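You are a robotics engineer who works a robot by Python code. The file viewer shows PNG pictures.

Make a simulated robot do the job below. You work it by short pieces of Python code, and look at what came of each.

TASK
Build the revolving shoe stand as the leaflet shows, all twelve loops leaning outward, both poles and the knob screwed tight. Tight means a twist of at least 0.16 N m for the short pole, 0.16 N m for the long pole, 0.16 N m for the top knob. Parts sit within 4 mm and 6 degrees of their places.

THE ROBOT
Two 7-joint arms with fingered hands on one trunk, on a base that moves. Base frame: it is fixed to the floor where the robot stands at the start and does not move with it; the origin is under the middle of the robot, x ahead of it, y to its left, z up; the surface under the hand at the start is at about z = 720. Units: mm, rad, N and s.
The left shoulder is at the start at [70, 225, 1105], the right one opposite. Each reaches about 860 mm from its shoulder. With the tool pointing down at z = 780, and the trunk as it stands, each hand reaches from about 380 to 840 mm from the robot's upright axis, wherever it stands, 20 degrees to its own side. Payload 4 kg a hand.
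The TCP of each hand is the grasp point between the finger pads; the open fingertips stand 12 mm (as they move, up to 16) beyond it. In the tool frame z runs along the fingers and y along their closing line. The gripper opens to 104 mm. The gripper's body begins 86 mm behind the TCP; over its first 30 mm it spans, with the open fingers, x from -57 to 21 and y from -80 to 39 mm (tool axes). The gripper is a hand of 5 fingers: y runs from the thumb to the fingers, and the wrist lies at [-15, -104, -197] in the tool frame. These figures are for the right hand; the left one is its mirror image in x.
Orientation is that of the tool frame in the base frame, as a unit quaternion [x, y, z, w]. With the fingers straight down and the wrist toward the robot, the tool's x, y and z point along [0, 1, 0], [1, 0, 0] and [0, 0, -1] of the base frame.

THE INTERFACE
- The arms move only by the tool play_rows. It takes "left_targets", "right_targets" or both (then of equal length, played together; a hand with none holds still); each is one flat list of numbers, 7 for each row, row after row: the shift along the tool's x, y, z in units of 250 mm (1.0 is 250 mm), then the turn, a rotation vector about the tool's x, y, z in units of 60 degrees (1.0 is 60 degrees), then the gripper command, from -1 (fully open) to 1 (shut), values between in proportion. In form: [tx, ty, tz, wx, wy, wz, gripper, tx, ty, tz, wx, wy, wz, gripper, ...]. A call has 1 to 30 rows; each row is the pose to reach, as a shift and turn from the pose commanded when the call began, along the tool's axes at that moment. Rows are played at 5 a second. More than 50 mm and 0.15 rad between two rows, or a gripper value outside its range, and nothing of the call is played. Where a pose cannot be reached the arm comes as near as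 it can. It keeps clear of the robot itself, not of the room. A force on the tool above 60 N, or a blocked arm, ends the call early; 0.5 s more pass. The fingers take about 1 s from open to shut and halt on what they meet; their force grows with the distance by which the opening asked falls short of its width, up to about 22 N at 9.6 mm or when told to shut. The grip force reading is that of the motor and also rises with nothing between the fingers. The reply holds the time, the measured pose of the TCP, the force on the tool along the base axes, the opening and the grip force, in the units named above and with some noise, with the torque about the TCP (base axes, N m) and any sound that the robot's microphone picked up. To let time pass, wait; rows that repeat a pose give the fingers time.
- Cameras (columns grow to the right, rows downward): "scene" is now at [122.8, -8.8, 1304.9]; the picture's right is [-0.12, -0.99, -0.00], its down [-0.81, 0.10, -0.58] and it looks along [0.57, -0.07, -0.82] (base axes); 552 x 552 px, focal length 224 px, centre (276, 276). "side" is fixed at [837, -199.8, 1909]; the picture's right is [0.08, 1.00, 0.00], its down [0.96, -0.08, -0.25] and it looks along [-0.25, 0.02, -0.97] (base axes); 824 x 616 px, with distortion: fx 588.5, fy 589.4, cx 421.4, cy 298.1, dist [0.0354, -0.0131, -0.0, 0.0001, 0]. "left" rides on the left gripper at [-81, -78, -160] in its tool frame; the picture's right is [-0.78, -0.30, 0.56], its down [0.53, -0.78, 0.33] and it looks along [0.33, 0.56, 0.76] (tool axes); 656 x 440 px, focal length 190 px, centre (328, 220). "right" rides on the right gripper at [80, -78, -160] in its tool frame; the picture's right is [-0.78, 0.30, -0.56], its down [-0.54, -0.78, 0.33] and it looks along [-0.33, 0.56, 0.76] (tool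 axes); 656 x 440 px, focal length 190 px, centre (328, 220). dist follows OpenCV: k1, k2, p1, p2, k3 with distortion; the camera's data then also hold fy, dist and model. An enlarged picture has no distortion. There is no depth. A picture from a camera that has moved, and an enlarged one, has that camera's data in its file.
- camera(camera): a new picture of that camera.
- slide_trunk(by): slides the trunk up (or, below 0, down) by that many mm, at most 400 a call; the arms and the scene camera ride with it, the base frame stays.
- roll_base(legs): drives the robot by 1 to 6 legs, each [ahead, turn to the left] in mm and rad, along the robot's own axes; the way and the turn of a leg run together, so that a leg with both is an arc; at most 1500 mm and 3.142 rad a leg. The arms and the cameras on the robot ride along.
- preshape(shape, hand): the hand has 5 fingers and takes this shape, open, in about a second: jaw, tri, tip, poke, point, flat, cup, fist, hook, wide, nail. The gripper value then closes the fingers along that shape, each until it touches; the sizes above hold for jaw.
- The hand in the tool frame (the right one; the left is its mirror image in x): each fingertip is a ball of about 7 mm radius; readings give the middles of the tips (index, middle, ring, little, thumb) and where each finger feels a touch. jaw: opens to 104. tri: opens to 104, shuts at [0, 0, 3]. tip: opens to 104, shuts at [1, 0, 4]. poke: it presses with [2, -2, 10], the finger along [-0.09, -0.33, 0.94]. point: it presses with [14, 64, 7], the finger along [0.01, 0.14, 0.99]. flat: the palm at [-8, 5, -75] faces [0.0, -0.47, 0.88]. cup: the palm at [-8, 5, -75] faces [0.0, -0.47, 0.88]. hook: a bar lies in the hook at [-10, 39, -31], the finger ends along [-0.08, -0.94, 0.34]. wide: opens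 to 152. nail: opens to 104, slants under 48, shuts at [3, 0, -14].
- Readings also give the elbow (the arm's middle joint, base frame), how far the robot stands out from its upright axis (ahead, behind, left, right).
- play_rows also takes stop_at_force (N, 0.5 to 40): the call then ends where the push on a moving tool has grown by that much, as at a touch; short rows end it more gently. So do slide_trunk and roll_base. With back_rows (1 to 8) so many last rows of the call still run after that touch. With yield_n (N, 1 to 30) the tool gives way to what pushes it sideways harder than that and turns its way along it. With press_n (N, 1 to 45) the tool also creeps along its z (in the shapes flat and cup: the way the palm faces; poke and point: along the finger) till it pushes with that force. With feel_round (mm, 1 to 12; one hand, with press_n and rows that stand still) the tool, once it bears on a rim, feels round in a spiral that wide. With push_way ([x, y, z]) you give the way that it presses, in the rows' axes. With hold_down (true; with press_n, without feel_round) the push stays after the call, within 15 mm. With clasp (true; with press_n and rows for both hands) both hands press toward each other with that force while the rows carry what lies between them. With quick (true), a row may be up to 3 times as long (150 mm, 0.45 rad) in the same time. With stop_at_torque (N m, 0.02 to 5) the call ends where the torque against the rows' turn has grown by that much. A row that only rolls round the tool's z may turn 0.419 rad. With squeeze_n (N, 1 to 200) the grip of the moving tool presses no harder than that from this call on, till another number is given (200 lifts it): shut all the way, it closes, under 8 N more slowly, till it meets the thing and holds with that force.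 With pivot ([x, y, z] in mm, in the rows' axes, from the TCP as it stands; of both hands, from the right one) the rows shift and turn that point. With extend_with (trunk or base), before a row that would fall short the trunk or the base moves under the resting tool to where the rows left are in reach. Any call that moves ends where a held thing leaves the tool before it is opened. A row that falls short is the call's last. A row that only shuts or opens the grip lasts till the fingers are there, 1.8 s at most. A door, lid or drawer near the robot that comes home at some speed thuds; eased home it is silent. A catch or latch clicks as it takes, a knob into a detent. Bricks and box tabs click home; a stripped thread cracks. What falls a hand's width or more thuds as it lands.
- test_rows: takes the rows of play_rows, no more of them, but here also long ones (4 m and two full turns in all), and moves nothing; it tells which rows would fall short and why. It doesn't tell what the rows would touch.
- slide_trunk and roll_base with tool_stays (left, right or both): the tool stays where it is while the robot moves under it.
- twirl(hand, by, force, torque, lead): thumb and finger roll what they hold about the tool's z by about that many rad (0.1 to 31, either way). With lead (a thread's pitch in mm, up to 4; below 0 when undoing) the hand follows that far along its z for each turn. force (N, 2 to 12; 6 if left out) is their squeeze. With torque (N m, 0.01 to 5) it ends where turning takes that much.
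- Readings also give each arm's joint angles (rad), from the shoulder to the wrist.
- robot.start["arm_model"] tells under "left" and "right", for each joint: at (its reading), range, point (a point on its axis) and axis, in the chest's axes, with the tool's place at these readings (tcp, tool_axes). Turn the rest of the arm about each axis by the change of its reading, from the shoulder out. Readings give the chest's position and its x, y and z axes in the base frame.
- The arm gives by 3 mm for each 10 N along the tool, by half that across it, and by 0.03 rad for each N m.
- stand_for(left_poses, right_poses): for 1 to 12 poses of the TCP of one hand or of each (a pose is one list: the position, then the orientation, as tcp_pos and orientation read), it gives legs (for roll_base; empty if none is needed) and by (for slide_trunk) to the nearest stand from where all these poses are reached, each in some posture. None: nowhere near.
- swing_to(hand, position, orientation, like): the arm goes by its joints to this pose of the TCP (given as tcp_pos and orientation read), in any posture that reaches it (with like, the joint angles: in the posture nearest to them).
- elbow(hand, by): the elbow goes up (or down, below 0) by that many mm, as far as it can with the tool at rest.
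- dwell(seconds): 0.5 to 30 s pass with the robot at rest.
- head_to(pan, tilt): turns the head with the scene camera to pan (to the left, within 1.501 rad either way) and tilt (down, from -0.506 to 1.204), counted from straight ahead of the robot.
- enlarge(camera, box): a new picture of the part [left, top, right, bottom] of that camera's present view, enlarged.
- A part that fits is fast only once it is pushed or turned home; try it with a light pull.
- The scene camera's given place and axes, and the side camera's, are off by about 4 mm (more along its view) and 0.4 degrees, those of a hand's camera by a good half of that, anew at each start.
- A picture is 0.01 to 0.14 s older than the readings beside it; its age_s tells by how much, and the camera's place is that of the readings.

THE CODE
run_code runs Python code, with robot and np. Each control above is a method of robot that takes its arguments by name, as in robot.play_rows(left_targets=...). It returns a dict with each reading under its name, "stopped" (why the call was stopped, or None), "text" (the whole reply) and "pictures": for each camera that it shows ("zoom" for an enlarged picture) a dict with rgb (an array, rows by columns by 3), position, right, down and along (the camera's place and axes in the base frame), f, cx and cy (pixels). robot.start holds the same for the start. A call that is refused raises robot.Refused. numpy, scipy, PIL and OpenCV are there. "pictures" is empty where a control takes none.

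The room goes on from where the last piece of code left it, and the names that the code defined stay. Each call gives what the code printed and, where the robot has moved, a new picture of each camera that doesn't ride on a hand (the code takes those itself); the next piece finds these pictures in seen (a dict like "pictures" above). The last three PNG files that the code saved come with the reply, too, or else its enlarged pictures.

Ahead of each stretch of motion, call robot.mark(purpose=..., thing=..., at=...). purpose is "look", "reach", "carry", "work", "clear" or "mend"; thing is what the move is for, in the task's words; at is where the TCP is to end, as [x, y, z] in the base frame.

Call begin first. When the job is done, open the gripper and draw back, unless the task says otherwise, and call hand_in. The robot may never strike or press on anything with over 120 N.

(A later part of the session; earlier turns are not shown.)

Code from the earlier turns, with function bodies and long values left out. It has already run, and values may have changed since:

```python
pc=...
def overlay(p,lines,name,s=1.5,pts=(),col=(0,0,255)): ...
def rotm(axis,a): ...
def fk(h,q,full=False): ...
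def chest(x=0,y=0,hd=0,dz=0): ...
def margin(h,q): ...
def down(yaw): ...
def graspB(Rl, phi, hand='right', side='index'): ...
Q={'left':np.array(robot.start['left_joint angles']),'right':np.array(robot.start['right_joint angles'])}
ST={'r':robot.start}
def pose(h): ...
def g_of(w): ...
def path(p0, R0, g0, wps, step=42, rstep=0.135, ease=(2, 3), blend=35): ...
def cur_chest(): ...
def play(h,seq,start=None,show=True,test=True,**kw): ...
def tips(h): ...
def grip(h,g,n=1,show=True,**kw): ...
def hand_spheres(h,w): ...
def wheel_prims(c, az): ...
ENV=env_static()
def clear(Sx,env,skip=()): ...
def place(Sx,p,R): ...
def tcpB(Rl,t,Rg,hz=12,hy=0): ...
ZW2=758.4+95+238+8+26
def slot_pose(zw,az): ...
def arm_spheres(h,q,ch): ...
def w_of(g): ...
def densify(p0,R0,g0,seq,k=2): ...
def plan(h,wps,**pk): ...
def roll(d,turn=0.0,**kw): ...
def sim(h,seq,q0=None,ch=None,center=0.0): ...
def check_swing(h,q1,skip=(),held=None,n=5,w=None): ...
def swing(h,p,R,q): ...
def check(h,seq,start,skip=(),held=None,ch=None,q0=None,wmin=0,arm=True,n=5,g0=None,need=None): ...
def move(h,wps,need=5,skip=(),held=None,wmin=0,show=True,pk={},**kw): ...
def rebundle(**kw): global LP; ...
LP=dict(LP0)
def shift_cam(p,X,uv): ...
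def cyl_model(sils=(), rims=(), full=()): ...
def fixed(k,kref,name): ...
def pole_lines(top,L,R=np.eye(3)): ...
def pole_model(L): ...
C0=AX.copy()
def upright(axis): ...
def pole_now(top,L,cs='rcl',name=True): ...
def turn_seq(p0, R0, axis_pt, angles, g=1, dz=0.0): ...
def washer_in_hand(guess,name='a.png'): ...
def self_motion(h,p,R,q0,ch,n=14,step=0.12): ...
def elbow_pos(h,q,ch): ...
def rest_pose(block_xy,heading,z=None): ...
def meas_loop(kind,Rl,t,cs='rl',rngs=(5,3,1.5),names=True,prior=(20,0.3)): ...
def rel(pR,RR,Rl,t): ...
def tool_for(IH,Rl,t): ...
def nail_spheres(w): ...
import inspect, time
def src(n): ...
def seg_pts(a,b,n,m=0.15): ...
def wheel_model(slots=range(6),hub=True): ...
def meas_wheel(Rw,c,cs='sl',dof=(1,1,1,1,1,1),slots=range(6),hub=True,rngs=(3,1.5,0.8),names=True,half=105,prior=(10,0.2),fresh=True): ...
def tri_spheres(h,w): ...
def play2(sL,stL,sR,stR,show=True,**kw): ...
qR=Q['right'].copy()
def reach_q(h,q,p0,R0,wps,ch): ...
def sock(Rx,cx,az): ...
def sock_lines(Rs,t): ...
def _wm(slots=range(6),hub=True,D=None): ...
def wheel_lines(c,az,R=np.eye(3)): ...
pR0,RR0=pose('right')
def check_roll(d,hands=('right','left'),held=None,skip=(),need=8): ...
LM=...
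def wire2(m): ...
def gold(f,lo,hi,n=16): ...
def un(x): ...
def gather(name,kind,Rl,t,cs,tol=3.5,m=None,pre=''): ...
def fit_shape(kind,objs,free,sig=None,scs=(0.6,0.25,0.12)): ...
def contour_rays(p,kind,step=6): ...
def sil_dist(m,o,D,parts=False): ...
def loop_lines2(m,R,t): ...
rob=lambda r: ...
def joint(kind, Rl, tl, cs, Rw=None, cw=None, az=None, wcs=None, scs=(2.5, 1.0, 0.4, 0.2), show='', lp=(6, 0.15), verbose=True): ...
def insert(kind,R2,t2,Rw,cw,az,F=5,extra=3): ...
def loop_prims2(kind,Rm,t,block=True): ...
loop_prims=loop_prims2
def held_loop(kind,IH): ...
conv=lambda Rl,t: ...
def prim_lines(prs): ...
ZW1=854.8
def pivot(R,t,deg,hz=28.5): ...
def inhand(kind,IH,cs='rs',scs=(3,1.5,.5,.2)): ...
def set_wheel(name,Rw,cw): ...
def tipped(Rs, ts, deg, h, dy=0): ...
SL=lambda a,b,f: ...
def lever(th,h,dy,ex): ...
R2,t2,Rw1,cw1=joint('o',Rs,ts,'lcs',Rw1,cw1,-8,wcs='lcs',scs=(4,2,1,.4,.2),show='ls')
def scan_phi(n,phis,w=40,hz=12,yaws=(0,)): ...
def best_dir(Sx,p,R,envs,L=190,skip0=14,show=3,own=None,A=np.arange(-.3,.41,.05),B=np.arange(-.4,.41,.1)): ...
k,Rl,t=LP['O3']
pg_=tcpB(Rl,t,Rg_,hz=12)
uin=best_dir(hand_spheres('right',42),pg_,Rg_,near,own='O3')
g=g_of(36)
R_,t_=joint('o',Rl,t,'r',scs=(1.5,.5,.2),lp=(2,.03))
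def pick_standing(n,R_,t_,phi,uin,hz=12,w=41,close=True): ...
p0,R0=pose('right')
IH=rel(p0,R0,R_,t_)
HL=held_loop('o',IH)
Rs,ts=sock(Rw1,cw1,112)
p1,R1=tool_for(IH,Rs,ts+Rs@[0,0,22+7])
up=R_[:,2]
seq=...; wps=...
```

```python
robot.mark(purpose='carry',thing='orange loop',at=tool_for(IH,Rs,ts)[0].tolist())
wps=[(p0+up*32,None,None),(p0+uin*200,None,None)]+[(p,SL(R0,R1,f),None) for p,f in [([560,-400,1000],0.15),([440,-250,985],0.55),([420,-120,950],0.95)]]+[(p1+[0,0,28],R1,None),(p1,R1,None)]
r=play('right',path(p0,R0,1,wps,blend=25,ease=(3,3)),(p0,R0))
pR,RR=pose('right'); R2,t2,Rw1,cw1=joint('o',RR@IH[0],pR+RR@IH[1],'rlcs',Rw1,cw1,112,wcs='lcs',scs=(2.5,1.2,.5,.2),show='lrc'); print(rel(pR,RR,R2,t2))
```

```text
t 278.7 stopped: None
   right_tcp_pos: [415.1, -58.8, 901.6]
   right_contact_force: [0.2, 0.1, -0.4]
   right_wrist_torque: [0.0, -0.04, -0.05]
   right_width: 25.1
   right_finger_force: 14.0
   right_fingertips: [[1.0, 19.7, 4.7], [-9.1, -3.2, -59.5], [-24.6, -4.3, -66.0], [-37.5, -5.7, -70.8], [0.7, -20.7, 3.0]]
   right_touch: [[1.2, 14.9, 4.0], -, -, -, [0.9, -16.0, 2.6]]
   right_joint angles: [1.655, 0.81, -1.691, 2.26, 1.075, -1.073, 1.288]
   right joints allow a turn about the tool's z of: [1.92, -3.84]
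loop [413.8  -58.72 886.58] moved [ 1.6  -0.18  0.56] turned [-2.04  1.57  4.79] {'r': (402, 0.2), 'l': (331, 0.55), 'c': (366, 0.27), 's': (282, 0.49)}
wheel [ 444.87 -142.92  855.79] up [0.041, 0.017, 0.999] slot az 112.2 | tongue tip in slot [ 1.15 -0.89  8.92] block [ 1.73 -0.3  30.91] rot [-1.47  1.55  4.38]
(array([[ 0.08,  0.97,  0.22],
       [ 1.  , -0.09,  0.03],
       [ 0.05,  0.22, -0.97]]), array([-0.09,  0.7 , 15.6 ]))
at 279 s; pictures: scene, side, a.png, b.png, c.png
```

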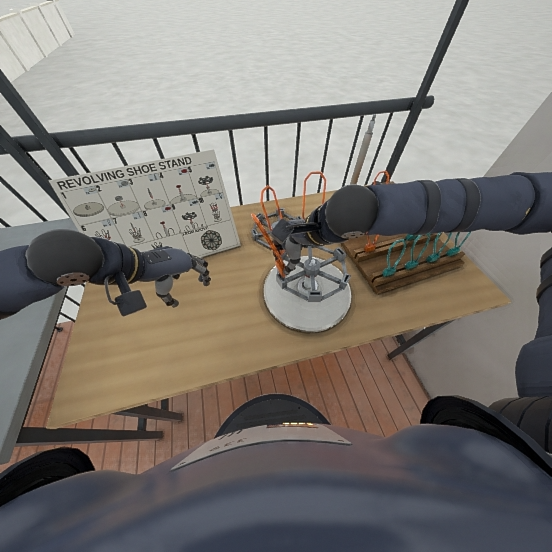

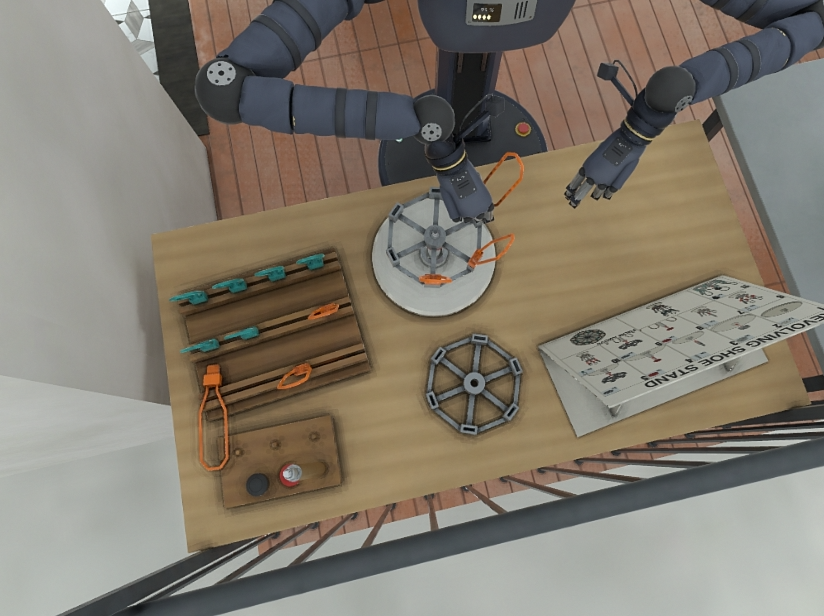

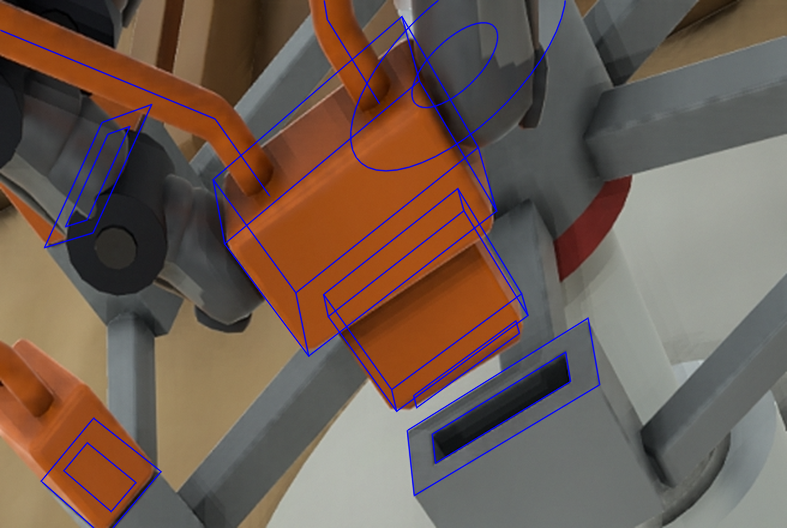

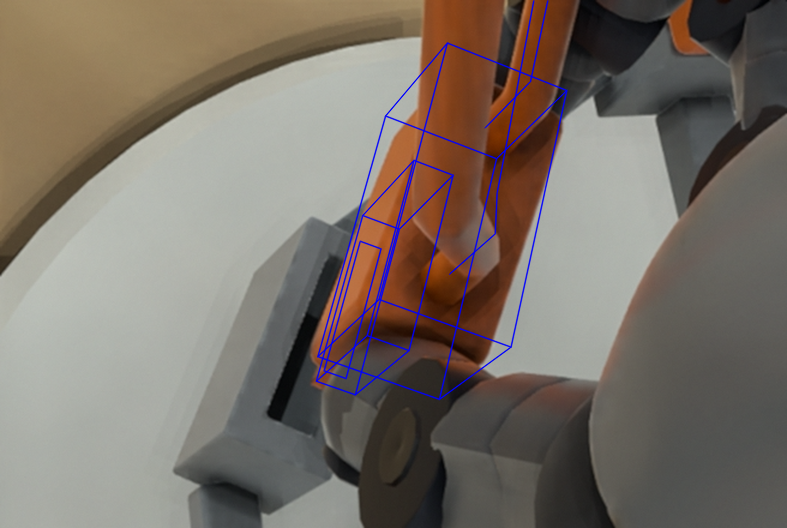

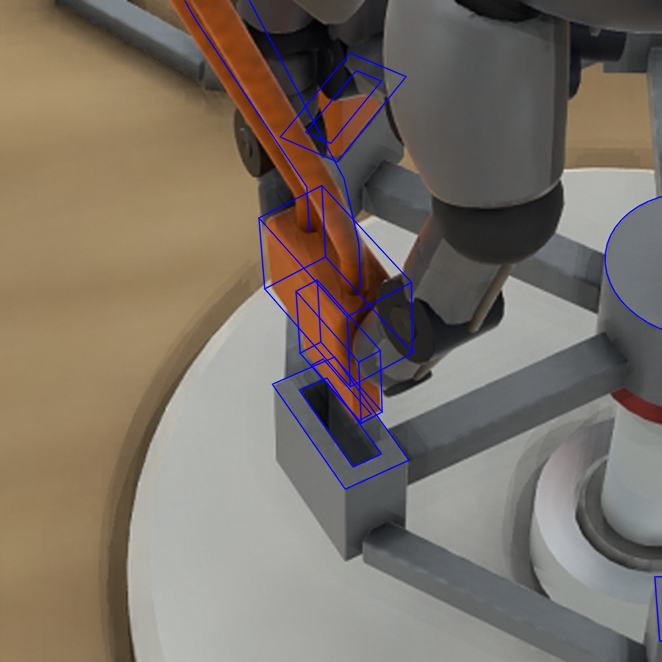

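```python
def coarse(kind,Rl,tl,cs,hz=12):
    V=gather('',kind,Rl,tl,cs,tol=22); m=LM[kind]; best=[]
    V=[(c,o,D[::max(1,len(D)//150)]) for c,o,D in V if len(D)]
    def cost(R,t): return sum(np.minimum(np.abs(sil_dist(m,R.T@(o-t),D@R)),2.0).mean() for c,o,D in V)
    c0=tl+Rl@[0,0,hz]
    for a in np.arange(-10,8.1,1.):
        for b in(-1.5,0,1.5):
            R=Rl@rotm([1,0,0],np.radians(a))@rotm([0,1,0],np.radians(b)); t=c0-R@[0,0,hz]; best.append((cost(R,t),a,b,R,t))
    best.sort(key=lambda x:x[0]); print('coarse',[(round(x[0],2),x[1],x[2]) for x in best[:3]]); return best[0][3:]
def at_slot(kind,IH,Rw,cw,az,cs='lcs',show='lc',co=True):
    pR,RR=pose('right'); R,t=RR@IH[0],pR+RR@IH[1]
    if co: R,t=coarse(kind,R,t,cs)
    out=joint(kind,R,t,cs,Rw,cw,az,wcs=cs.replace('r',''),scs=(1.5,.8,.4,.2),show=show,lp=(3,.03)); return (*out,rel(pR,RR,out[0],out[1]))
R2,t2,Rw1,cw1,IHn=at_slot('o',IH,Rw1,cw1,112,'rlcs',show='lrc'); print(IHn)
```

```text
coarse [(np.float64(4.27), np.float64(-3.0), 1.5), (np.float64(4.59), np.float64(-3.0), 0), (np.float64(4.72), np.float64(-5.0), 0)]
loop [413.53 -59.54 884.48] moved [ 1.39 -0.3  -1.57] turned [-0.1  -1.29 -0.59] {'r': (369, 0.63), 'l': (339, 0.63), 'c': (294, 0.58), 's': (286, 0.94)}
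wheel [ 444.94 -143.3   857.14] up [0.04, 0.017, 0.999] slot az 112.0 | tongue tip in slot [ 1.03 -1.56  5.53] block [ 1.14 -0.6  27.51] rot [-2.5   0.25 -0.82]
(array([[-0.01,  0.97,  0.24],
       [ 1.  ,  0.01,  0.01],
       [ 0.  ,  0.24, -0.97]]), array([-1.16,  0.23, 17.55]))
at 279 s; pictures: a.png, b.png, c.png
```

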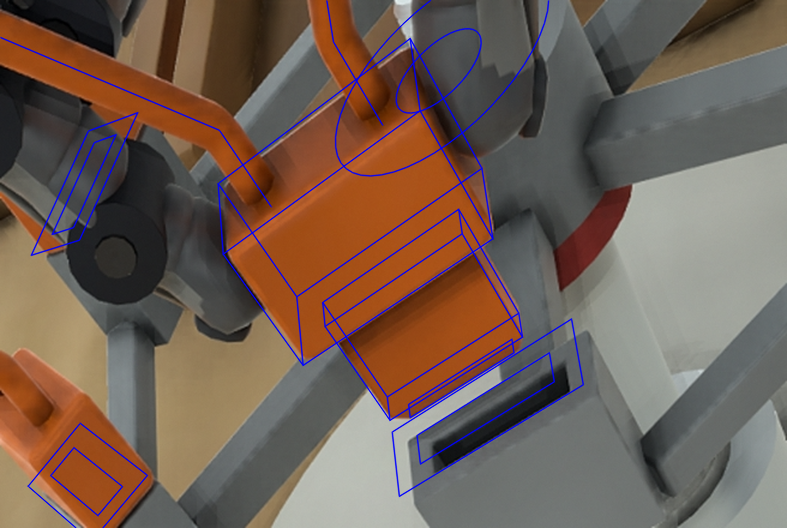

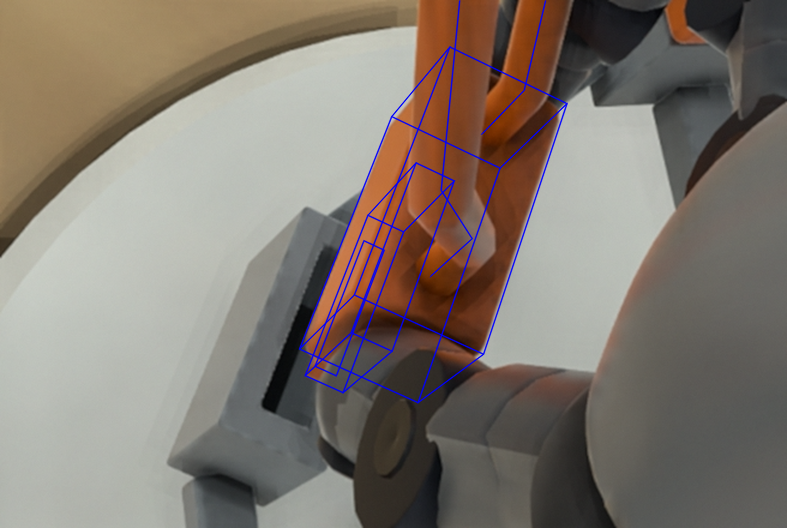

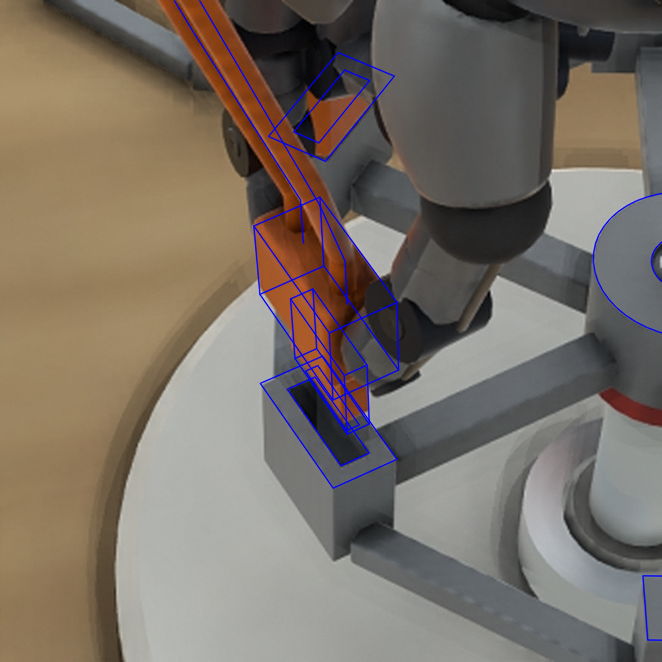

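```python
s_=inspect.getsource(joint)
s_=s_.replace("ref='r' if 'r' in cams else None;","""qw={c:round(float((np.abs(fw(x,c))<0.5*np.sqrt(np.log1p((.35/sc_)**2))).mean()),2) for c in wcs if M[c]}; q['w']=qw
    if Rw is not None: ST['wheel']=P_(x,None,Rw,cw,6)
    ST['q']=q
    ref='r' if 'r' in cams else None;""")
import linecache
def redefine(s,name):
    fn='<'+name+str(time.time())+'>'; linecache.cache[fn]=(len(s),None,s.splitlines(True),fn); exec(compile(s,fn,'exec'),globals())
redefine(s_,'joint')
WHL={'R':Rw1,'c':np.array([443.3,-143.3,855.2])}
def at_slot(kind,IH,az,cs='rlcs',show='lc',co=True):
    pR,RR=pose('right'); R,t=RR@IH[0],pR+RR@IH[1]
    Rw,cw=meas_wheel(WHL['R'],WHL['c'],cs.replace('r',''),names=False,rngs=(3,1.5,.8),prior=(1.5,.05))
    if co: R,t=coarse(kind,R,t,cs)
    out=joint(kind,R,t,cs,Rw,cw,az,wcs=cs.replace('r',''),scs=(1.5,.8,.4,.2),show=show,lp=(3,.03)); WHL['R'],WHL['c']=ST['wheel']
    return (*out,rel(pR,RR,out[0],out[1]))
R2,t2,Rw1,cw1,IHn=at_slot('o',IH,112,show='lrc'); print(IHn,WHL)
```

```text
wheel lcs [ 443.12 -143.55  854.08] az 52.09 up [0.0389, 0.0192, 0.9991] {'n': [173, 212, 205], 'inl': 0.67, 'med': 0.24}
coarse [(np.float64(4.28), np.float64(-3.0), 1.5), (np.float64(4.56), np.float64(-3.0), 0), (np.float64(4.72), np.float64(-5.0), 0)]
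loop [413.4  -59.49 884.79] moved [ 1.27 -0.25 -1.25] turned [-0.09 -1.32 -0.55] {'r': (371, 0.61), 'l': (336, 0.71), 'c': (293, 0.68), 's': (282, 0.93), 'w': {'l': 0.84, 'c': 0.7, 's': 0.73}}
wheel [ 443.67 -143.89  855.14] up [0.041, 0.018, 0.999] slot az 111.9 | tongue tip in slot [ 1.99 -1.39  7.92] block [ 2.04 -0.44 29.9 ] rot [-2.48  0.13 -0.63]
(array([[-0.01,  0.97,  0.24],
       [ 1.  ,  0.01,  0.01],
       [ 0.  ,  0.24, -0.97]]), array([-1.  ,  0.12, 17.26])) {'R': array([[ 0.79,  0.61,  0.04],
       [-0.62,  0.79,  0.02],
       [-0.02, -0.04,  1.  ]]), 'c': array([ 443.28, -143.5 ,  854.96])}
at 279 s; pictures: a.png, b.png, c.png
```

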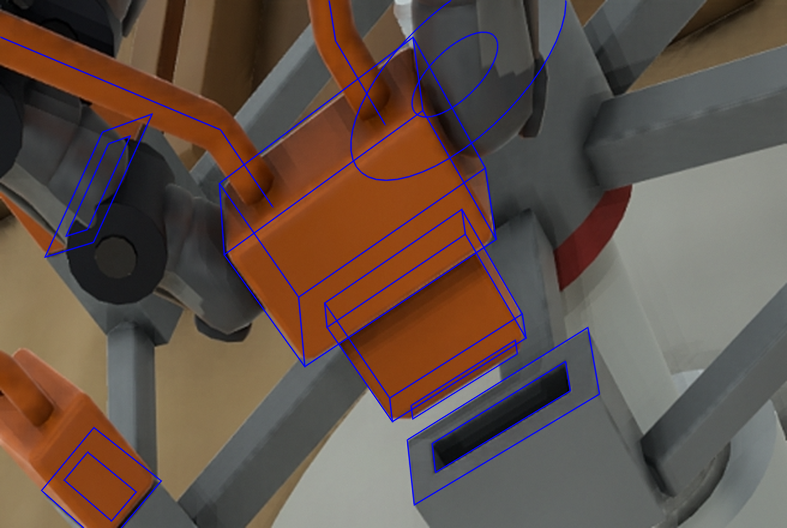

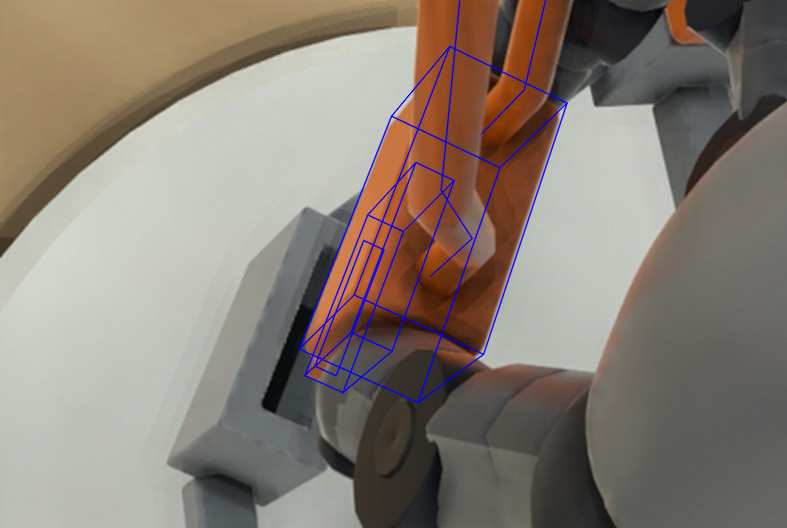

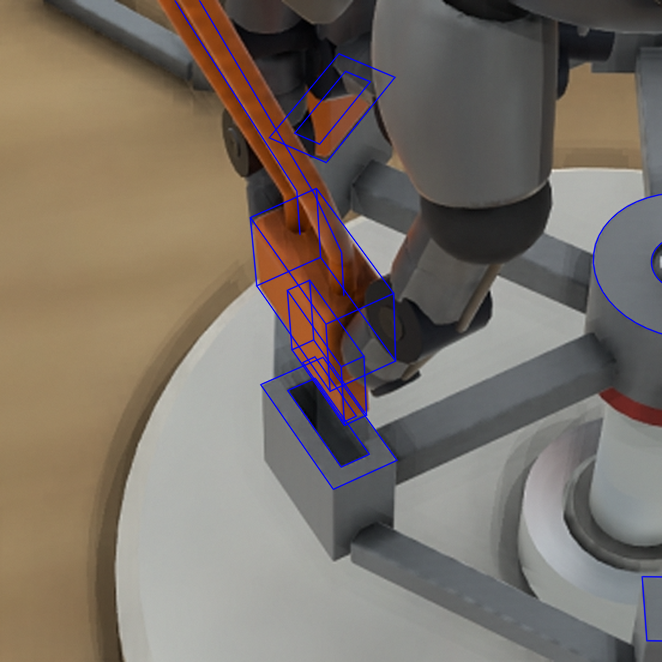

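```python
def insert(kind,R2,t2,Rw,cw,az,F=4,extra=4):
    pR,RR=pose('right'); IH=rel(pR,RR,R2,t2); Rs,ts=sock(Rw,cw,az); h0=(Rs.T@(t2-ts))[2]
    hs=[h for h in(h0-2,24,21.5,18.5,14,9,4,0.5,-extra/2,-extra) if h<h0-1]
    seq=[(*tool_for(IH,Rs,ts+Rs@[0,0,h]),1) for h in hs]
    r=play('right',seq,(pR,RR),stop_at_force=F,show=False); print('t',r['clock'],r['stopped'],r['right_contact_force'],r['right_width'],[l for l in r['text'].split('\n') if 'ound' in l]); return IH,r
IH,r=insert('o',R2,t2,Rw1,cw1,112)
R2,t2,Rw1,cw1,IH=at_slot('o',IH,112,show='lc',co=False)
```

```text
t 281.5 stopped in row 10 (right hand): the force on the tool changed by as much as was asked; the commanded pose now lies on the row's line, as far along as the tool got [-0.1, -0.3, 1.2] 25.3 []
wheel lcs [ 442.57 -142.96  854.23] az 52.78 up [0.0137, 0.0381, 0.9992] {'n': [152, 144, 172], 'inl': 0.63, 'med': 0.28}
loop [409.1  -59.89 851.8 ] moved [ 0.38 -0.02  0.03] turned [-0.86 -0.62  0.3 ] {'r': (360, 0.69), 'l': (357, 0.74), 'c': (255, 0.69), 's': (307, 0.94), 'w': {'l': 0.7, 'c': 0.59, 's': 0.68}}
wheel [ 443.29 -143.11  854.51] up [0.016, 0.043, 0.999] slot az 112.8 | tongue tip in slot [  0.52   0.29 -21.71] block [0.66 0.   0.29] rot [ 0.75  0.35 -0.46]
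at 282 s; pictures: scene, side, a.png, b.png
```

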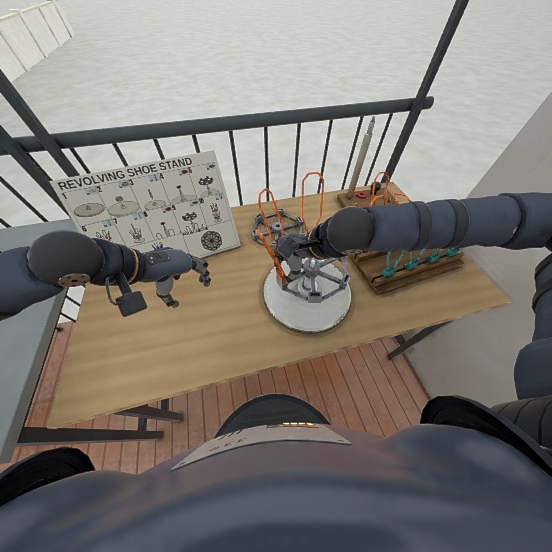

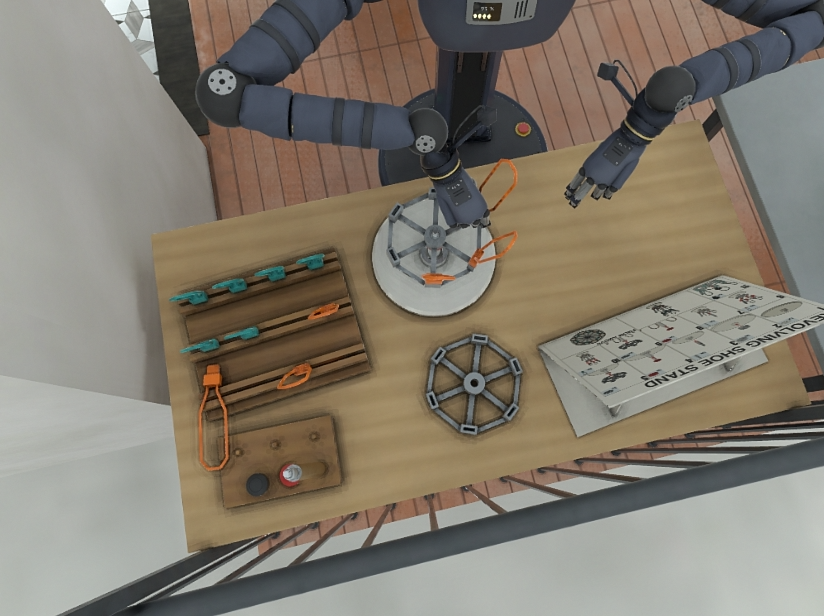

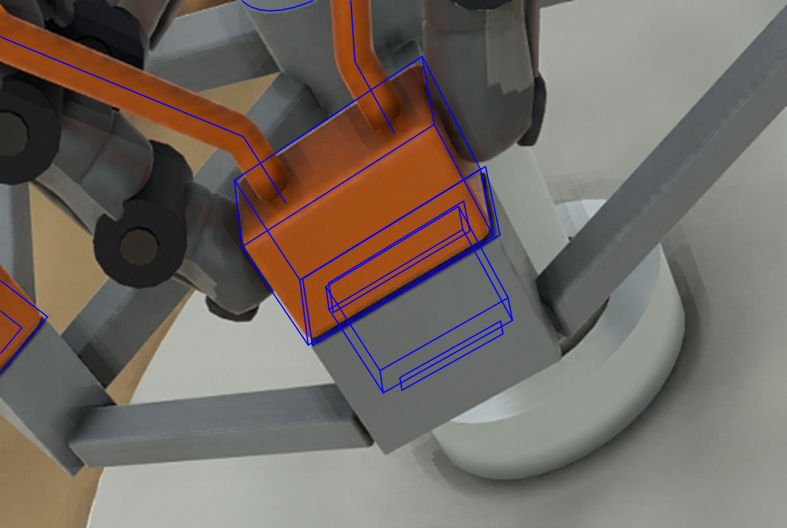

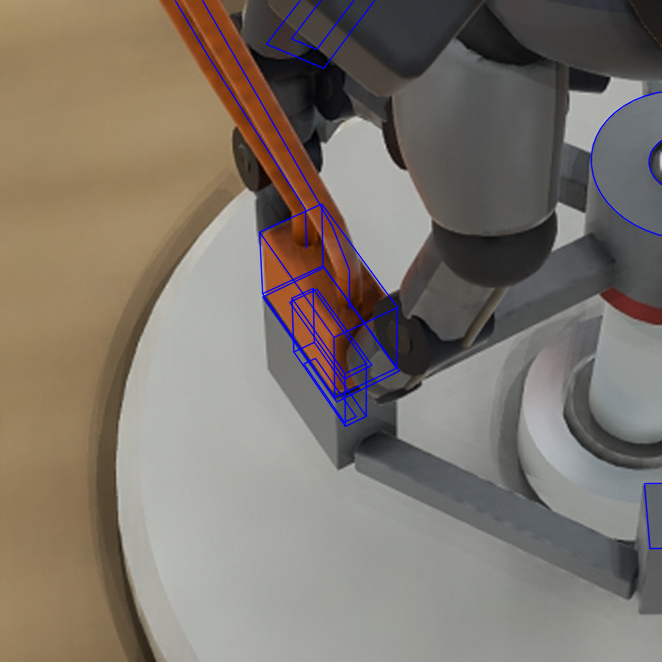

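```python
def set_stand(level,az,filled,kind='o',cw=None):
    # filled: offsets (deg) from az that hold a loop
    zw=ZW1 if level==1 else ZW2; pre='S' if level==1 else 'U'
    for n in [n for n in ENV if n[0]==pre and n[1:].isdigit()]: ENV.pop(n)
    ENV[f'wheel{level}']=wheel_prims(C0+[0,0,zw],az)
    for i,o in enumerate(filled):
        Rs,ts=slot_pose(zw,az+o); ENV[f'{pre}{i}']=loop_prims(kind,Rs@rotm([1,0,0],-0.02),ts)
C0=np.array([442.9,-143.8,0]); ZW1=854.5
k,Rl,t=LP['L3']; print(Rl,t)
set_stand(1,112,(-60,-120,-180))
for phi in(30,35,40,45,55):
    Rg_=graspB(Rl,phi); pg_=tcpB(Rl,t,Rg_,hz=12,hy=-0.5); E=dict(ENV); E['L3']=ENV['L3'][1:8]
    print(phi,clear(place(hand_spheres('right',42),pg_,Rg_),E)[:4])
    for xs in(100,135,160):
        q,e,m,j,me=reach_q('right',qR,pR0+[xs+26,0,0],RR0,[(pg_+[0,0,190],SL(down(-40),Rg_,.6),0),(pg_-Rg_[:,2]*50,Rg_,0),(pg_,None,0)],chest(xs,0,0,-4))
        print('    ',xs,f'e{e:.0f} m{m:.2f} j{j}',clear(arm_spheres('right',q,chest(xs,0,0,-4)),E)[:3],q)
```

```text
[[ 0.03  0.25  0.97]
 [-1.   -0.01  0.03]
 [ 0.02 -0.97  0.25]] [ 662.01 -597.37  755.97]
30 [(-1.9, 'rack'), (8.1, 'knob'), (15.4, 'L3'), (33.6, 'table')]
     100 e84 m0.04 j4 [(-13.8, 'O2'), (24.0, 'O1'), (43.8, 'S2')] [ 1.37  0.52 -2.14  0.37  1.32 -1.66  1.16]
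     135 e51 m0.04 j4 [(-26.6, 'O2'), (-2.8, 'O1'), (-1.0, 'S2')] [ 1.28  0.42 -2.12  0.08  1.32 -1.63  1.01]
     160 e29 m0.05 j4 [(-25.8, 'O2'), (-3.9, 'S2'), (-2.0, 'O1')] [ 1.27  0.44 -2.12  0.08  1.32 -1.64  1.  ]
35 [(-1.0, 'rack'), (16.0, 'L3'), (24.0, 'knob'), (33.6, 'table')]
     100 e66 m0.02 j4 [(-6.7, 'O2'), (9.6, 'O1'), (11.0, 'S2')] [ 1.31  0.42 -2.13  0.1   1.36 -1.57  1.07]
     135 e37 m0.04 j4 [(-7.4, 'O2'), (35.3, 'O1'), (42.1, 'S2')] [ 1.38  0.57 -2.13  0.4   1.32 -1.61  1.21]
     160 e15 m0.04 j4 [(-13.8, 'O2'), (7.9, 'S2'), (11.5, 'O1')] [ 1.29  0.48 -2.05  0.15  1.27 -1.6   1.08]
40 [(-0.1, 'rack'), (16.2, 'L3'), (33.6, 'table'), (34.5, 'T6')]
     100 e49 m0.05 j4 [(-0.5, 'O2'), (12.1, 'S2'), (14.5, 'O1')] [ 1.31  0.43 -2.09  0.08  1.36 -1.53  1.1 ]
     135 e17 m0.04 j4 [(-9.4, 'O2'), (5.7, 'S2'), (9.6, 'O1')] [ 1.3   0.45 -2.09  0.08  1.35 -1.54  1.08]
     160 e0 m0.29 j6 [(5.9, 'O2'), (52.4, 'O1'), (55.4, 'S2')] [ 1.38  0.67 -2.    0.53  1.21 -1.62  1.29]
45 [(0.8, 'rack'), (16.5, 'L3'), (29.8, 'T6'), (31.2, 'O2')]
     100 e31 m0.04 j4 [(5.7, 'O2'), (14.9, 'S2'), (20.4, 'O1')] [ 1.31  0.44 -2.09  0.08  1.37 -1.49  1.13]
     135 e0 m0.25 j4 [(9.5, 'O2'), (49.1, 'O1'), (53.8, 'S2')] [ 1.37  0.62 -1.97  0.42  1.21 -1.55  1.28]
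     160 e0 m0.32 j6 [(18.0, 'O2'), (73.4, 'O1'), (73.9, 'T5')] [ 1.43  0.77 -2.    0.73  1.19 -1.6   1.42]
55 [(2.5, 'rack'), (16.7, 'L3'), (18.3, 'T6'), (24.7, 'O2')]
     100 e0 m0.36 j4 [(26.7, 'O2'), (58.2, 'O1'), (68.2, 'T5')] [ 1.39  0.63 -1.94  0.44  1.21 -1.44  1.38]
     135 e0 m0.40 j6 [(27.4, 'O2'), (69.6, 'T5'), (79.5, 'O1')] [ 1.46  0.82 -1.98  0.82  1.17 -1.5   1.55]
     160 e0 m0.37 j6 [(27.4, 'O2'), (70.9, 'T5'), (87.7, 'O1')] [ 1.49  0.92 -2.    1.    1.15 -1.52  1.63]
at 282 s; pictures: none, as the robot has not moved
```

```python
def test_turn(phi,filled,azs,level=1,kind='o',ch=None,q=None,w=40):
    ch=ch or chest(-26,0,0,-4); q=Q['right'] if q is None else q; pp,RR_=pose('right'); zw=ZW1 if level==1 else ZW2
    for az in azs:
        set_stand(level,az,filled,kind); Rs,ts=slot_pose(zw,az); Rg_=graspB(Rs,phi); pg_=tcpB(Rs,ts,Rg_)
        q,e,m,j,me=reach_q('right',q,*fkw(q,ch),[(pg_,Rg_,0)],ch)
        print(phi,az,clear(place(hand_spheres('right',w),pg_,Rg_),ENV,(f'wheel{level}',))[:2],clear(arm_spheres('right',q,ch),ENV)[:2],f'e{e:.0f} m{me:.2f}',q)
def fkw(q,ch,h='right'):
    p,R=fk(h,q); return ch[0]+ch[1]@p,ch[1]@R
print(fkw(Q['right'],cur_chest()),pose('right'))
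test_turn(52,(-60,-120,-180),(125,112,95,80,65,52))
test_turn(13,(-60,-120,-180,-240),(125,112,95,80,65,52))
test_turn(13,(-60,-120,-180,-240,-300),(112,95,80,65,52))
```

```text
(array([410.27, -61.21, 870.79]), array([[-0.36,  0.92, -0.13],
       [ 0.9 ,  0.38,  0.2 ],
       [ 0.23, -0.04, -0.97]])) (array([410.43, -62.51, 868.77]), array([[-0.36,  0.92, -0.13],
       [ 0.9 ,  0.38,  0.2 ],
       [ 0.24, -0.04, -0.97]]))
52 125 [(6.4, 'pole1'), (21.1, 'S0')] [(52.2, 'S2'), (91.3, 'wheel1')] e0 m0.52 [ 1.25  1.07 -1.58  1.99  2.18 -0.53  0.09]
52 112 [(6.5, 'pole1'), (21.1, 'S0')] [(52.2, 'S2'), (91.3, 'wheel1')] e0 m0.42 [ 1.44  1.07 -1.84  2.09  1.76 -0.24  0.64]
52 95 [(6.5, 'pole1'), (21.1, 'S0')] [(52.2, 'S2'), (91.3, 'wheel1')] e0 m0.31 [ 1.14  1.06 -1.52  2.2   0.66 -0.45  1.77]
52 80 [(6.6, 'pole1'), (21.1, 'S0')] [(46.5, 'S2'), (91.3, 'wheel1')] e0 m0.25 [ 0.96  0.99 -1.34  2.26  0.33 -0.76  2.1 ]
52 65 [(6.6, 'pole1'), (21.1, 'S0')] [(25.9, 'S2'), (91.3, 'wheel1')] e0 m0.23 [ 0.89  0.88 -1.28  2.28  0.15 -1.09  2.29]
52 52 [(6.6, 'pole1'), (21.1, 'S0')] [(8.6, 'S2'), (90.8, 'wheel1')] e0 m0.25 [ 0.86  0.77 -1.27  2.27  0.05 -1.36  2.41]
13 125 [(28.4, 'S0'), (39.2, 'pole1')] [(23.6, 'S3'), (138.4, 'S2')] e0 m0.23 [ 1.59  0.92 -1.76  2.28  1.09 -0.85  1.  ]
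13 112 [(28.4, 'S0'), (39.2, 'pole1')] [(7.3, 'S3'), (118.6, 'S2')] e0 m0.23 [ 1.56  0.84 -1.72  2.29  0.92 -1.01  1.33]
13 95 [(28.4, 'S0'), (39.3, 'pole1')] [(-3.4, 'S3'), (80.3, 'S2')] e0 m0.26 [ 1.54  0.73 -1.69  2.25  0.81 -1.23  1.66]
13 80 [(28.4, 'S0'), (39.3, 'pole1')] [(1.2, 'S3'), (43.5, 'S2')] e0 m0.33 [ 1.53  0.64 -1.68  2.19  0.79 -1.42  1.89]
13 65 [(28.4, 'S0'), (39.3, 'pole1')] [(7.5, 'S2'), (15.0, 'S3')] e0 m0.42 [ 1.52  0.55 -1.66  2.1   0.8  -1.59  2.08]
13 52 [(28.4, 'S0'), (39.3, 'pole1')] [(-3.7, 'S2'), (26.4, 'S3')] e0 m0.29 [ 1.51  0.49 -1.64  2.01  0.83 -1.72  2.23]
13 112 [(8.8, 'S4'), (28.4, 'S0')] [(7.4, 'S3'), (11.7, 'S4')] e0 m0.23 [ 1.56  0.84 -1.72  2.29  0.92 -1.    1.33]
13 95 [(8.8, 'S4'), (28.4, 'S0')] [(-3.4, 'S3'), (11.7, 'S4')] e0 m0.26 [ 1.54  0.73 -1.69  2.25  0.81 -1.23  1.66]
13 80 [(8.8, 'S4'), (28.4, 'S0')] [(1.2, 'S3'), (11.8, 'S4')] e0 m0.33 [ 1.53  0.64 -1.68  2.19  0.79 -1.42  1.89]
13 65 [(8.8, 'S4'), (28.4, 'S0')] [(7.6, 'S2'), (11.8, 'S4')] e0 m0.42 [ 1.52  0.55 -1.66  2.1   0.8  -1.59  2.08]
13 52 [(8.8, 'S4'), (28.4, 'S0')] [(-3.6, 'S2'), (11.8, 'S4')] e0 m0.29 [ 1.51  0.49 -1.64  2.01  0.83 -1.72  2.23]
at 282 s; pictures: none, as the robot has not moved
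```

```python
for dz in(70,130):
    ch=chest(-26,0,0,dz); print('dz',dz)
    test_turn(52,(-60,-120,-180),(112,80,52),ch=ch)
    test_turn(13,(-60,-120,-180,-240),(112,95,80,65,52),ch=ch)
    test_turn(13,(-60,-120,-180,-240,-300),(112,),ch=ch)
    for n in('O1','O2'):
        k,Rl,t=LP[n]; Rg_=graspB(Rl,11); pg_=tcpB(Rl,t,Rg_); print(n,reach_q('right',qR,pR0+[0,0,dz],RR0,[(pg_+[0,0,160],Rg_,0),(pg_,None,0)],ch))
```

```text
dz 70
52 112 [(6.5, 'pole1'), (21.1, 'S0')] [(52.2, 'S2'), (91.3, 'wheel1')] e0 m0.54 [ 1.2   1.01 -1.78  1.97  1.88 -0.17  0.36]
52 80 [(6.6, 'pole1'), (21.1, 'S0')] [(29.9, 'S2'), (91.3, 'wheel1')] e0 m0.02 [ 1.74  0.64 -2.54  2.13  2.7   0.8   0.2 ]
52 52 [(6.6, 'pole1'), (21.1, 'S0')] [(49.3, 'S2'), (83.7, 'wheel1')] e51 m0.02 [ 0.1   0.35 -0.57  2.14  2.84  1.1  -1.4 ]
13 112 [(28.4, 'S0'), (39.2, 'pole1')] [(14.8, 'S3'), (122.1, 'S2')] e0 m0.29 [ 1.39  0.82 -1.8   2.22  0.67 -0.93  1.39]
13 95 [(28.4, 'S0'), (39.3, 'pole1')] [(2.5, 'S3'), (87.1, 'S2')] e0 m0.33 [ 1.34  0.72 -1.74  2.18  0.58 -1.18  1.68]
13 80 [(28.4, 'S0'), (39.3, 'pole1')] [(5.0, 'S3'), (52.6, 'S2')] e0 m0.39 [ 1.31  0.63 -1.69  2.12  0.56 -1.38  1.89]
13 65 [(28.4, 'S0'), (39.3, 'pole1')] [(14.9, 'S3'), (15.9, 'S2')] e0 m0.45 [ 1.29  0.55 -1.66  2.04  0.58 -1.55  2.07]
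13 52 [(28.4, 'S0'), (39.3, 'pole1')] [(0.9, 'S2'), (25.2, 'S3')] e0 m0.32 [ 1.28  0.49 -1.62  1.95  0.61 -1.69  2.2 ]
13 112 [(8.8, 'S4'), (28.4, 'S0')] [(11.7, 'S4'), (14.8, 'S3')] e0 m0.29 [ 1.39  0.82 -1.8   2.22  0.67 -0.93  1.39]
O1 (array([ 1.4 ,  0.8 , -1.97,  1.53,  0.83, -1.37,  2.42]), np.float64(2.660781190201899e-05), np.float64(0.3979206578126828), np.int64(6), np.float64(0.583190413881808))
O2 (array([ 1.34,  0.56, -1.89,  0.83,  0.99, -1.13,  2.  ]), np.float64(0.0001874212637594174), np.float64(0.4828273347058629), np.int64(4), np.float64(0.6755843227045291))
dz 130
52 112 [(6.5, 'pole1'), (21.1, 'S0')] [(52.2, 'S2'), (91.3, 'wheel1')] e0 m0.25 [ 1.46  0.81 -2.31  1.84  1.24  0.24  1.1 ]
52 80 [(6.6, 'pole1'), (21.1, 'S0')] [(30.5, 'S2'), (91.3, 'wheel1')] e0 m0.18 [ 1.47  0.69 -2.39  1.99  2.61  0.76  0.12]
52 52 [(6.6, 'pole1'), (21.1, 'S0')] [(23.7, 'S2'), (91.4, 'wheel1')] e7 m0.02 [ 0.42  0.66 -1.1   1.99  2.84  1.06 -0.78]
13 112 [(28.4, 'S0'), (39.2, 'pole1')] [(20.2, 'S3'), (125.7, 'S2')] e0 m0.39 [ 1.25  0.79 -1.84  2.12  0.5  -0.86  1.43]
13 95 [(28.4, 'S0'), (39.3, 'pole1')] [(8.1, 'S3'), (95.4, 'S2')] e0 m0.42 [ 1.19  0.7  -1.75  2.09  0.42 -1.11  1.69]
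13 80 [(28.4, 'S0'), (39.3, 'pole1')] [(7.9, 'S3'), (63.0, 'S2')] e0 m0.48 [ 1.15  0.61 -1.7   2.03  0.41 -1.31  1.88]
13 65 [(28.4, 'S0'), (39.3, 'pole1')] [(14.9, 'S3'), (28.4, 'S2')] e0 m0.51 [ 1.13  0.53 -1.64  1.95  0.42 -1.49  2.04]
13 52 [(28.4, 'S0'), (39.3, 'pole1')] [(9.5, 'S2'), (23.7, 'S3')] e0 m0.38 [ 1.11  0.47 -1.6   1.86  0.44 -1.63  2.17]
13 112 [(8.8, 'S4'), (28.4, 'S0')] [(11.7, 'S4'), (20.2, 'S3')] e0 m0.39 [ 1.25  0.79 -1.84  2.12  0.5  -0.86  1.43]
O1 (array([ 1.28,  0.73, -1.98,  1.39,  0.78, -1.27,  2.46]), np.float64(3.4988885302378584e-05), np.float64(0.46031116510594394), np.int64(4), np.float64(0.5411854590015461))
O2 (array([ 1.21,  0.44, -1.88,  0.58,  1.  , -1.  ,  1.96]), np.float64(0.00010840138685742437), np.float64(0.4815081379130146), np.int64(4), np.float64(0.5475479313451359))
at 282 s; pictures: none, as the robot has not moved
```

```python
def turn_release(level,az0,az1,filled,kind,after,lift=1.5,w=40,rise=175,need=3,thing='wheel',go=True,hz_in=14):
    # turn the wheel by the held loop, open, rise along the loop's inner side, then follow the waypoints in `after`
    p0,R0=pose('right'); a=np.radians(az0-az1); n=int(np.ceil(abs(a)/0.125))+2 if abs(a)>0.02 else 0; seq=[]
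    zw=ZW1 if level==1 else ZW2; q=Q['right']; worst=(99,)
    if n:
        u=np.linspace(0,1,n+1)[1:]; e=np.interp(u,[0,1/n,2/n,1-2/n,1-1/n,1],np.array([0,.35,1.1,n-2.9,n-2.15,n-1.8])/(n-1.8))
        seq=[(p+[0,0,lift*min(1,3*f,3*(1-f))],R,1) for (p,R,_),f in zip(turn_seq(p0,R0,C0,a*e),e)]
        qs,es=sim('right',seq)
        for (p,R,_),q,f in zip(seq,qs,e):
            set_stand(level,az0-np.degrees(a)*f,filled,kind); worst=min(worst,clear(np.r_[arm_spheres('right',q,cur_chest()),place(hand_spheres('right',30),p,R)],ENV,(f'wheel{level}',))[0])
        print('turn: clearance',worst,'margin',min(margin('right',x).min() for x in qs).round(2),es.max().round(1))
    p1,R1=seq[-1][:2] if seq else (p0,R0); set_stand(level,az1,tuple(filled)+(0,),kind); g=g_of(w); rad=np.array([np.cos(np.radians(az1)),np.sin(np.radians(az1)),0])
    wps=[(p1-R1[:,2]*hz_in*2+[0,0,6],None,None),(p1-rad*22+[0,0,rise],None,None)]+after(p1,R1)
    s2=[(p1,R1,g)]+path(p1,R1,g,wps,rstep=0.143); check('right',s2,(p1,R1),g0=g,q0=q,skip=(f'wheel{level}',),need=need,n=6)
    if worst[0]<need: raise RuntimeError('turn too close')
    if not go: return
    if seq:
        robot.mark(purpose='work',thing=thing,at=p1.tolist()); r=play('right',seq,(p0,R0),show=False); print('turned',r['stopped'],r['right_contact_force'])
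        if r['stopped']: return r
    WHL['R']=rotm([0,0,1],-a)@WHL['R']
    robot.mark(purpose='clear',thing={'o':'orange loop','t':'teal loop'}[kind],at=s2[-1][0].tolist())
    return play('right',s2,(p1,R1))
k,Rl,t=LP['L3']; Rg_=graspB(Rl,48); pg_=tcpB(Rl,t,Rg_,hz=12,hy=-0.5); Rh=SL(down(-50),Rg_,.6)
after=lambda p1,R1:[([500,-300,1060],SL(R1,Rh,.5),g_of(46)),([540,-540,990],Rh,None)]
r=turn_release(1,112.8,38,(-60,-120),'o',after)
WHL['R'],WHL['c']=meas_wheel(WHL['R'],WHL['c'],'lcs',rngs=(6,3,1.5,.8),prior=(1.5,.08),names=False)
```

```text
turn: clearance (26.3, 'S0') margin 0.22 0.0
19 rows; ik err 0.0 margin 0.05 j 6 | ['hand-S2:2.3@1', 'hand-S0:21.1@2', 'hand-S1:25.1@11', 'hand-pole1:37.1@0', 'arm-S1:47.4@0', 'arm-S2:99.2@0'] q [ 1.75  0.96 -1.61  1.18  0.95 -1.87  1.25]
Traceback (most recent call last):
  File "code151", line 25, in <module>
    r=turn_release(1,112.8,38,(-60,-120),'o',after)
  File "code151", line 14, in turn_release
    s2=[(p1,R1,g)]+path(p1,R1,g,wps,rstep=0.143); check('right',s2,(p1,R1),g0=g,q0=q,skip=(f'wheel{level}',),need=need,n=6)
                                                  ~~~~~^^^^^^^^^^^^^^^^^^^^^^^^^^^^^^^^^^^^^^^^^^^^^^^^^^^^^^^^^^^^^^^^^^^^
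  File "code42", line 13, in check
    if need is not None and (srt[0][1][0]<need or es.max()>2): raise RuntimeError('too close')
                                                               ^^^^^^^^^^^^^^^^^^^^^^^^^^^^^^^
RuntimeError: too close
at 282 s; pictures: none, as the robot has not moved
```

```python
s_=inspect.getsource(turn_release).replace("p1-R1[:,2]*hz_in*2+[0,0,6]","p1-rad*11+[0,0,26]"); redefine(s_,'tr')
Rh=SL(down(-35),Rg_,.45)
after=lambda p1,R1:[([510,-300,1050],SL(R1,Rh,.7),g_of(46)),([535,-545,985],Rh,None)]
r=turn_release(1,112.8,38,(-60,-120),'o',after)
WHL['R'],WHL['c']=meas_wheel(WHL['R'],WHL['c'],'lcs',rngs=(6,3,1.5,.8),prior=(1.5,.08),names=False)
```

```text
turn: clearance (26.3, 'S0') margin 0.22 0.0
19 rows; ik err 0.0 margin 0.05 j 6 | ['hand-S2:2.5@0', 'hand-S0:21.0@2', 'hand-S1:21.1@10', 'hand-pole1:37.1@0', 'arm-S1:47.4@0', 'hand-T3:98.8@18'] q [ 1.7   1.1  -1.52  1.36  0.96 -1.73  1.11]
Traceback (most recent call last):
  File "code152", line 4, in <module>
    r=turn_release(1,112.8,38,(-60,-120),'o',after)
  File "code42", line 13, in check
    if need is not None and (srt[0][1][0]<need or es.max()>2): raise RuntimeError('too close')
                                                               ^^^^^^^^^^^^^^^^^^^^^^^^^^^^^^^
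RuntimeError: too close
at 282 s; pictures: none, as the robot has not moved
```

```python
for az1,rise in((38,175),(45,175),(45,150),(52,175)):
    print(az1,rise); turn_release(1,112.8,az1,(-60,-120),'o',after,need=1.5,rise=rise,go=False)
```

```text
38 175
turn: clearance (26.3, 'S0') margin 0.22 0.0
19 rows; ik err 0.0 margin 0.05 j 6 | ['hand-S2:2.5@0', 'hand-S0:21.0@2', 'hand-S1:21.1@10', 'hand-pole1:37.1@0', 'arm-S1:47.4@0', 'hand-T3:98.8@18'] q [ 1.7   1.1  -1.52  1.36  0.96 -1.73  1.11]
45 175
turn: clearance (26.3, 'S0') margin 0.26 0.0
19 rows; ik err 0.0 margin 0.04 j 6 | ['hand-S2:2.5@0', 'hand-S1:13.7@10', 'hand-S0:21.0@2', 'hand-pole1:37.2@0', 'arm-S1:63.0@0', 'hand-T3:98.8@18'] q [ 1.63  1.1  -1.41  1.36  0.91 -1.76  1.09]
45 150
turn: clearance (26.3, 'S0') margin 0.26 0.0
19 rows; ik err 0.0 margin 0.05 j 6 | ['hand-S2:2.5@0', 'hand-S1:12.3@10', 'hand-S0:20.9@2', 'hand-pole1:37.2@0', 'arm-S1:63.0@0', 'hand-T3:98.8@18'] q [ 1.67  1.1  -1.48  1.36  0.94 -1.74  1.1 ]
52 175
turn: clearance (26.3, 'S0') margin 0.26 0.0
19 rows; ik err 0.0 margin 0.05 j 6 | ['hand-S2:2.5@0', 'hand-S1:14.1@10', 'hand-S0:21.0@2', 'hand-pole1:37.2@0', 'arm-S1:80.4@0', 'hand-T3:98.8@18'] q [ 1.72  1.1  -1.54  1.36  0.96 -1.72  1.11]
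at 282 s; pictures: none, as the robot has not moved
```

```python
Rh=SL(down(-30),Rg_,.3)
after=lambda p1,R1:[([515,-300,1058],down(-25),g_of(46)),([535,-545,990],Rh,None)]
turn_release(1,112.8,38,(-60,-120),'o',after,need=1.5,go=False)
r=turn_release(1,112.8,38,(-60,-120),'o',after,need=1.5)
WHL['R'],WHL['c']=meas_wheel(WHL['R'],WHL['c'],'lcs',rngs=(6,3,1.5,.8),prior=(1.5,.08),names=False)
```

```text
turn: clearance (26.3, 'S0') margin 0.22 0.0
19 rows; ik err 0.0 margin 0.05 j 6 | ['hand-S2:2.5@0', 'hand-S0:21.0@2', 'hand-S1:22.7@10', 'hand-pole1:37.1@0', 'arm-S1:47.4@0', 'arm-S2:99.2@0'] q [ 1.57  1.19 -1.31  1.45  0.96 -1.62  0.94]
turn: clearance (26.3, 'S0') margin 0.22 0.0
19 rows; ik err 0.0 margin 0.05 j 6 | ['hand-S2:2.5@0', 'hand-S0:21.0@2', 'hand-S1:22.7@10', 'hand-pole1:37.1@0', 'arm-S1:47.4@0', 'arm-S2:99.2@0'] q [ 1.57  1.19 -1.31  1.45  0.96 -1.62  0.94]
turned None [-1.9, 0.2, 1.6]
t 289.7 stopped: None
   right_tcp_pos: [537.3, -544.9, 989.9]
   right_contact_force: [0.3, -0.3, -0.3]
   right_wrist_torque: [-0.02, 0.04, 0.01]
   right_width: 45.1
   right_finger_force: 0.1
   right_fingertips: [[-0.3, 30.0, 3.7], [-8.8, -3.8, -47.2], [-25.1, -7.1, -54.6], [-36.2, -8.6, -61.4], [0.1, -31.3, 2.6]]
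   right_joint angles: [1.944, 1.187, -1.82, 1.449, 1.108, -1.497, 1.018]
   right joints allow a turn about the tool's z of: [1.571, -1.92]
wheel lcs [ 442.99 -143.83  853.53] az -20.64 up [0.0401, -0.0141, 0.9991] {'n': [207, 193, 223], 'inl': 0.75, 'med': 0.19}
at 290 s; pictures: scene, side, 1332_zoom.png, 1334_zoom.png, 1336_zoom.png
```

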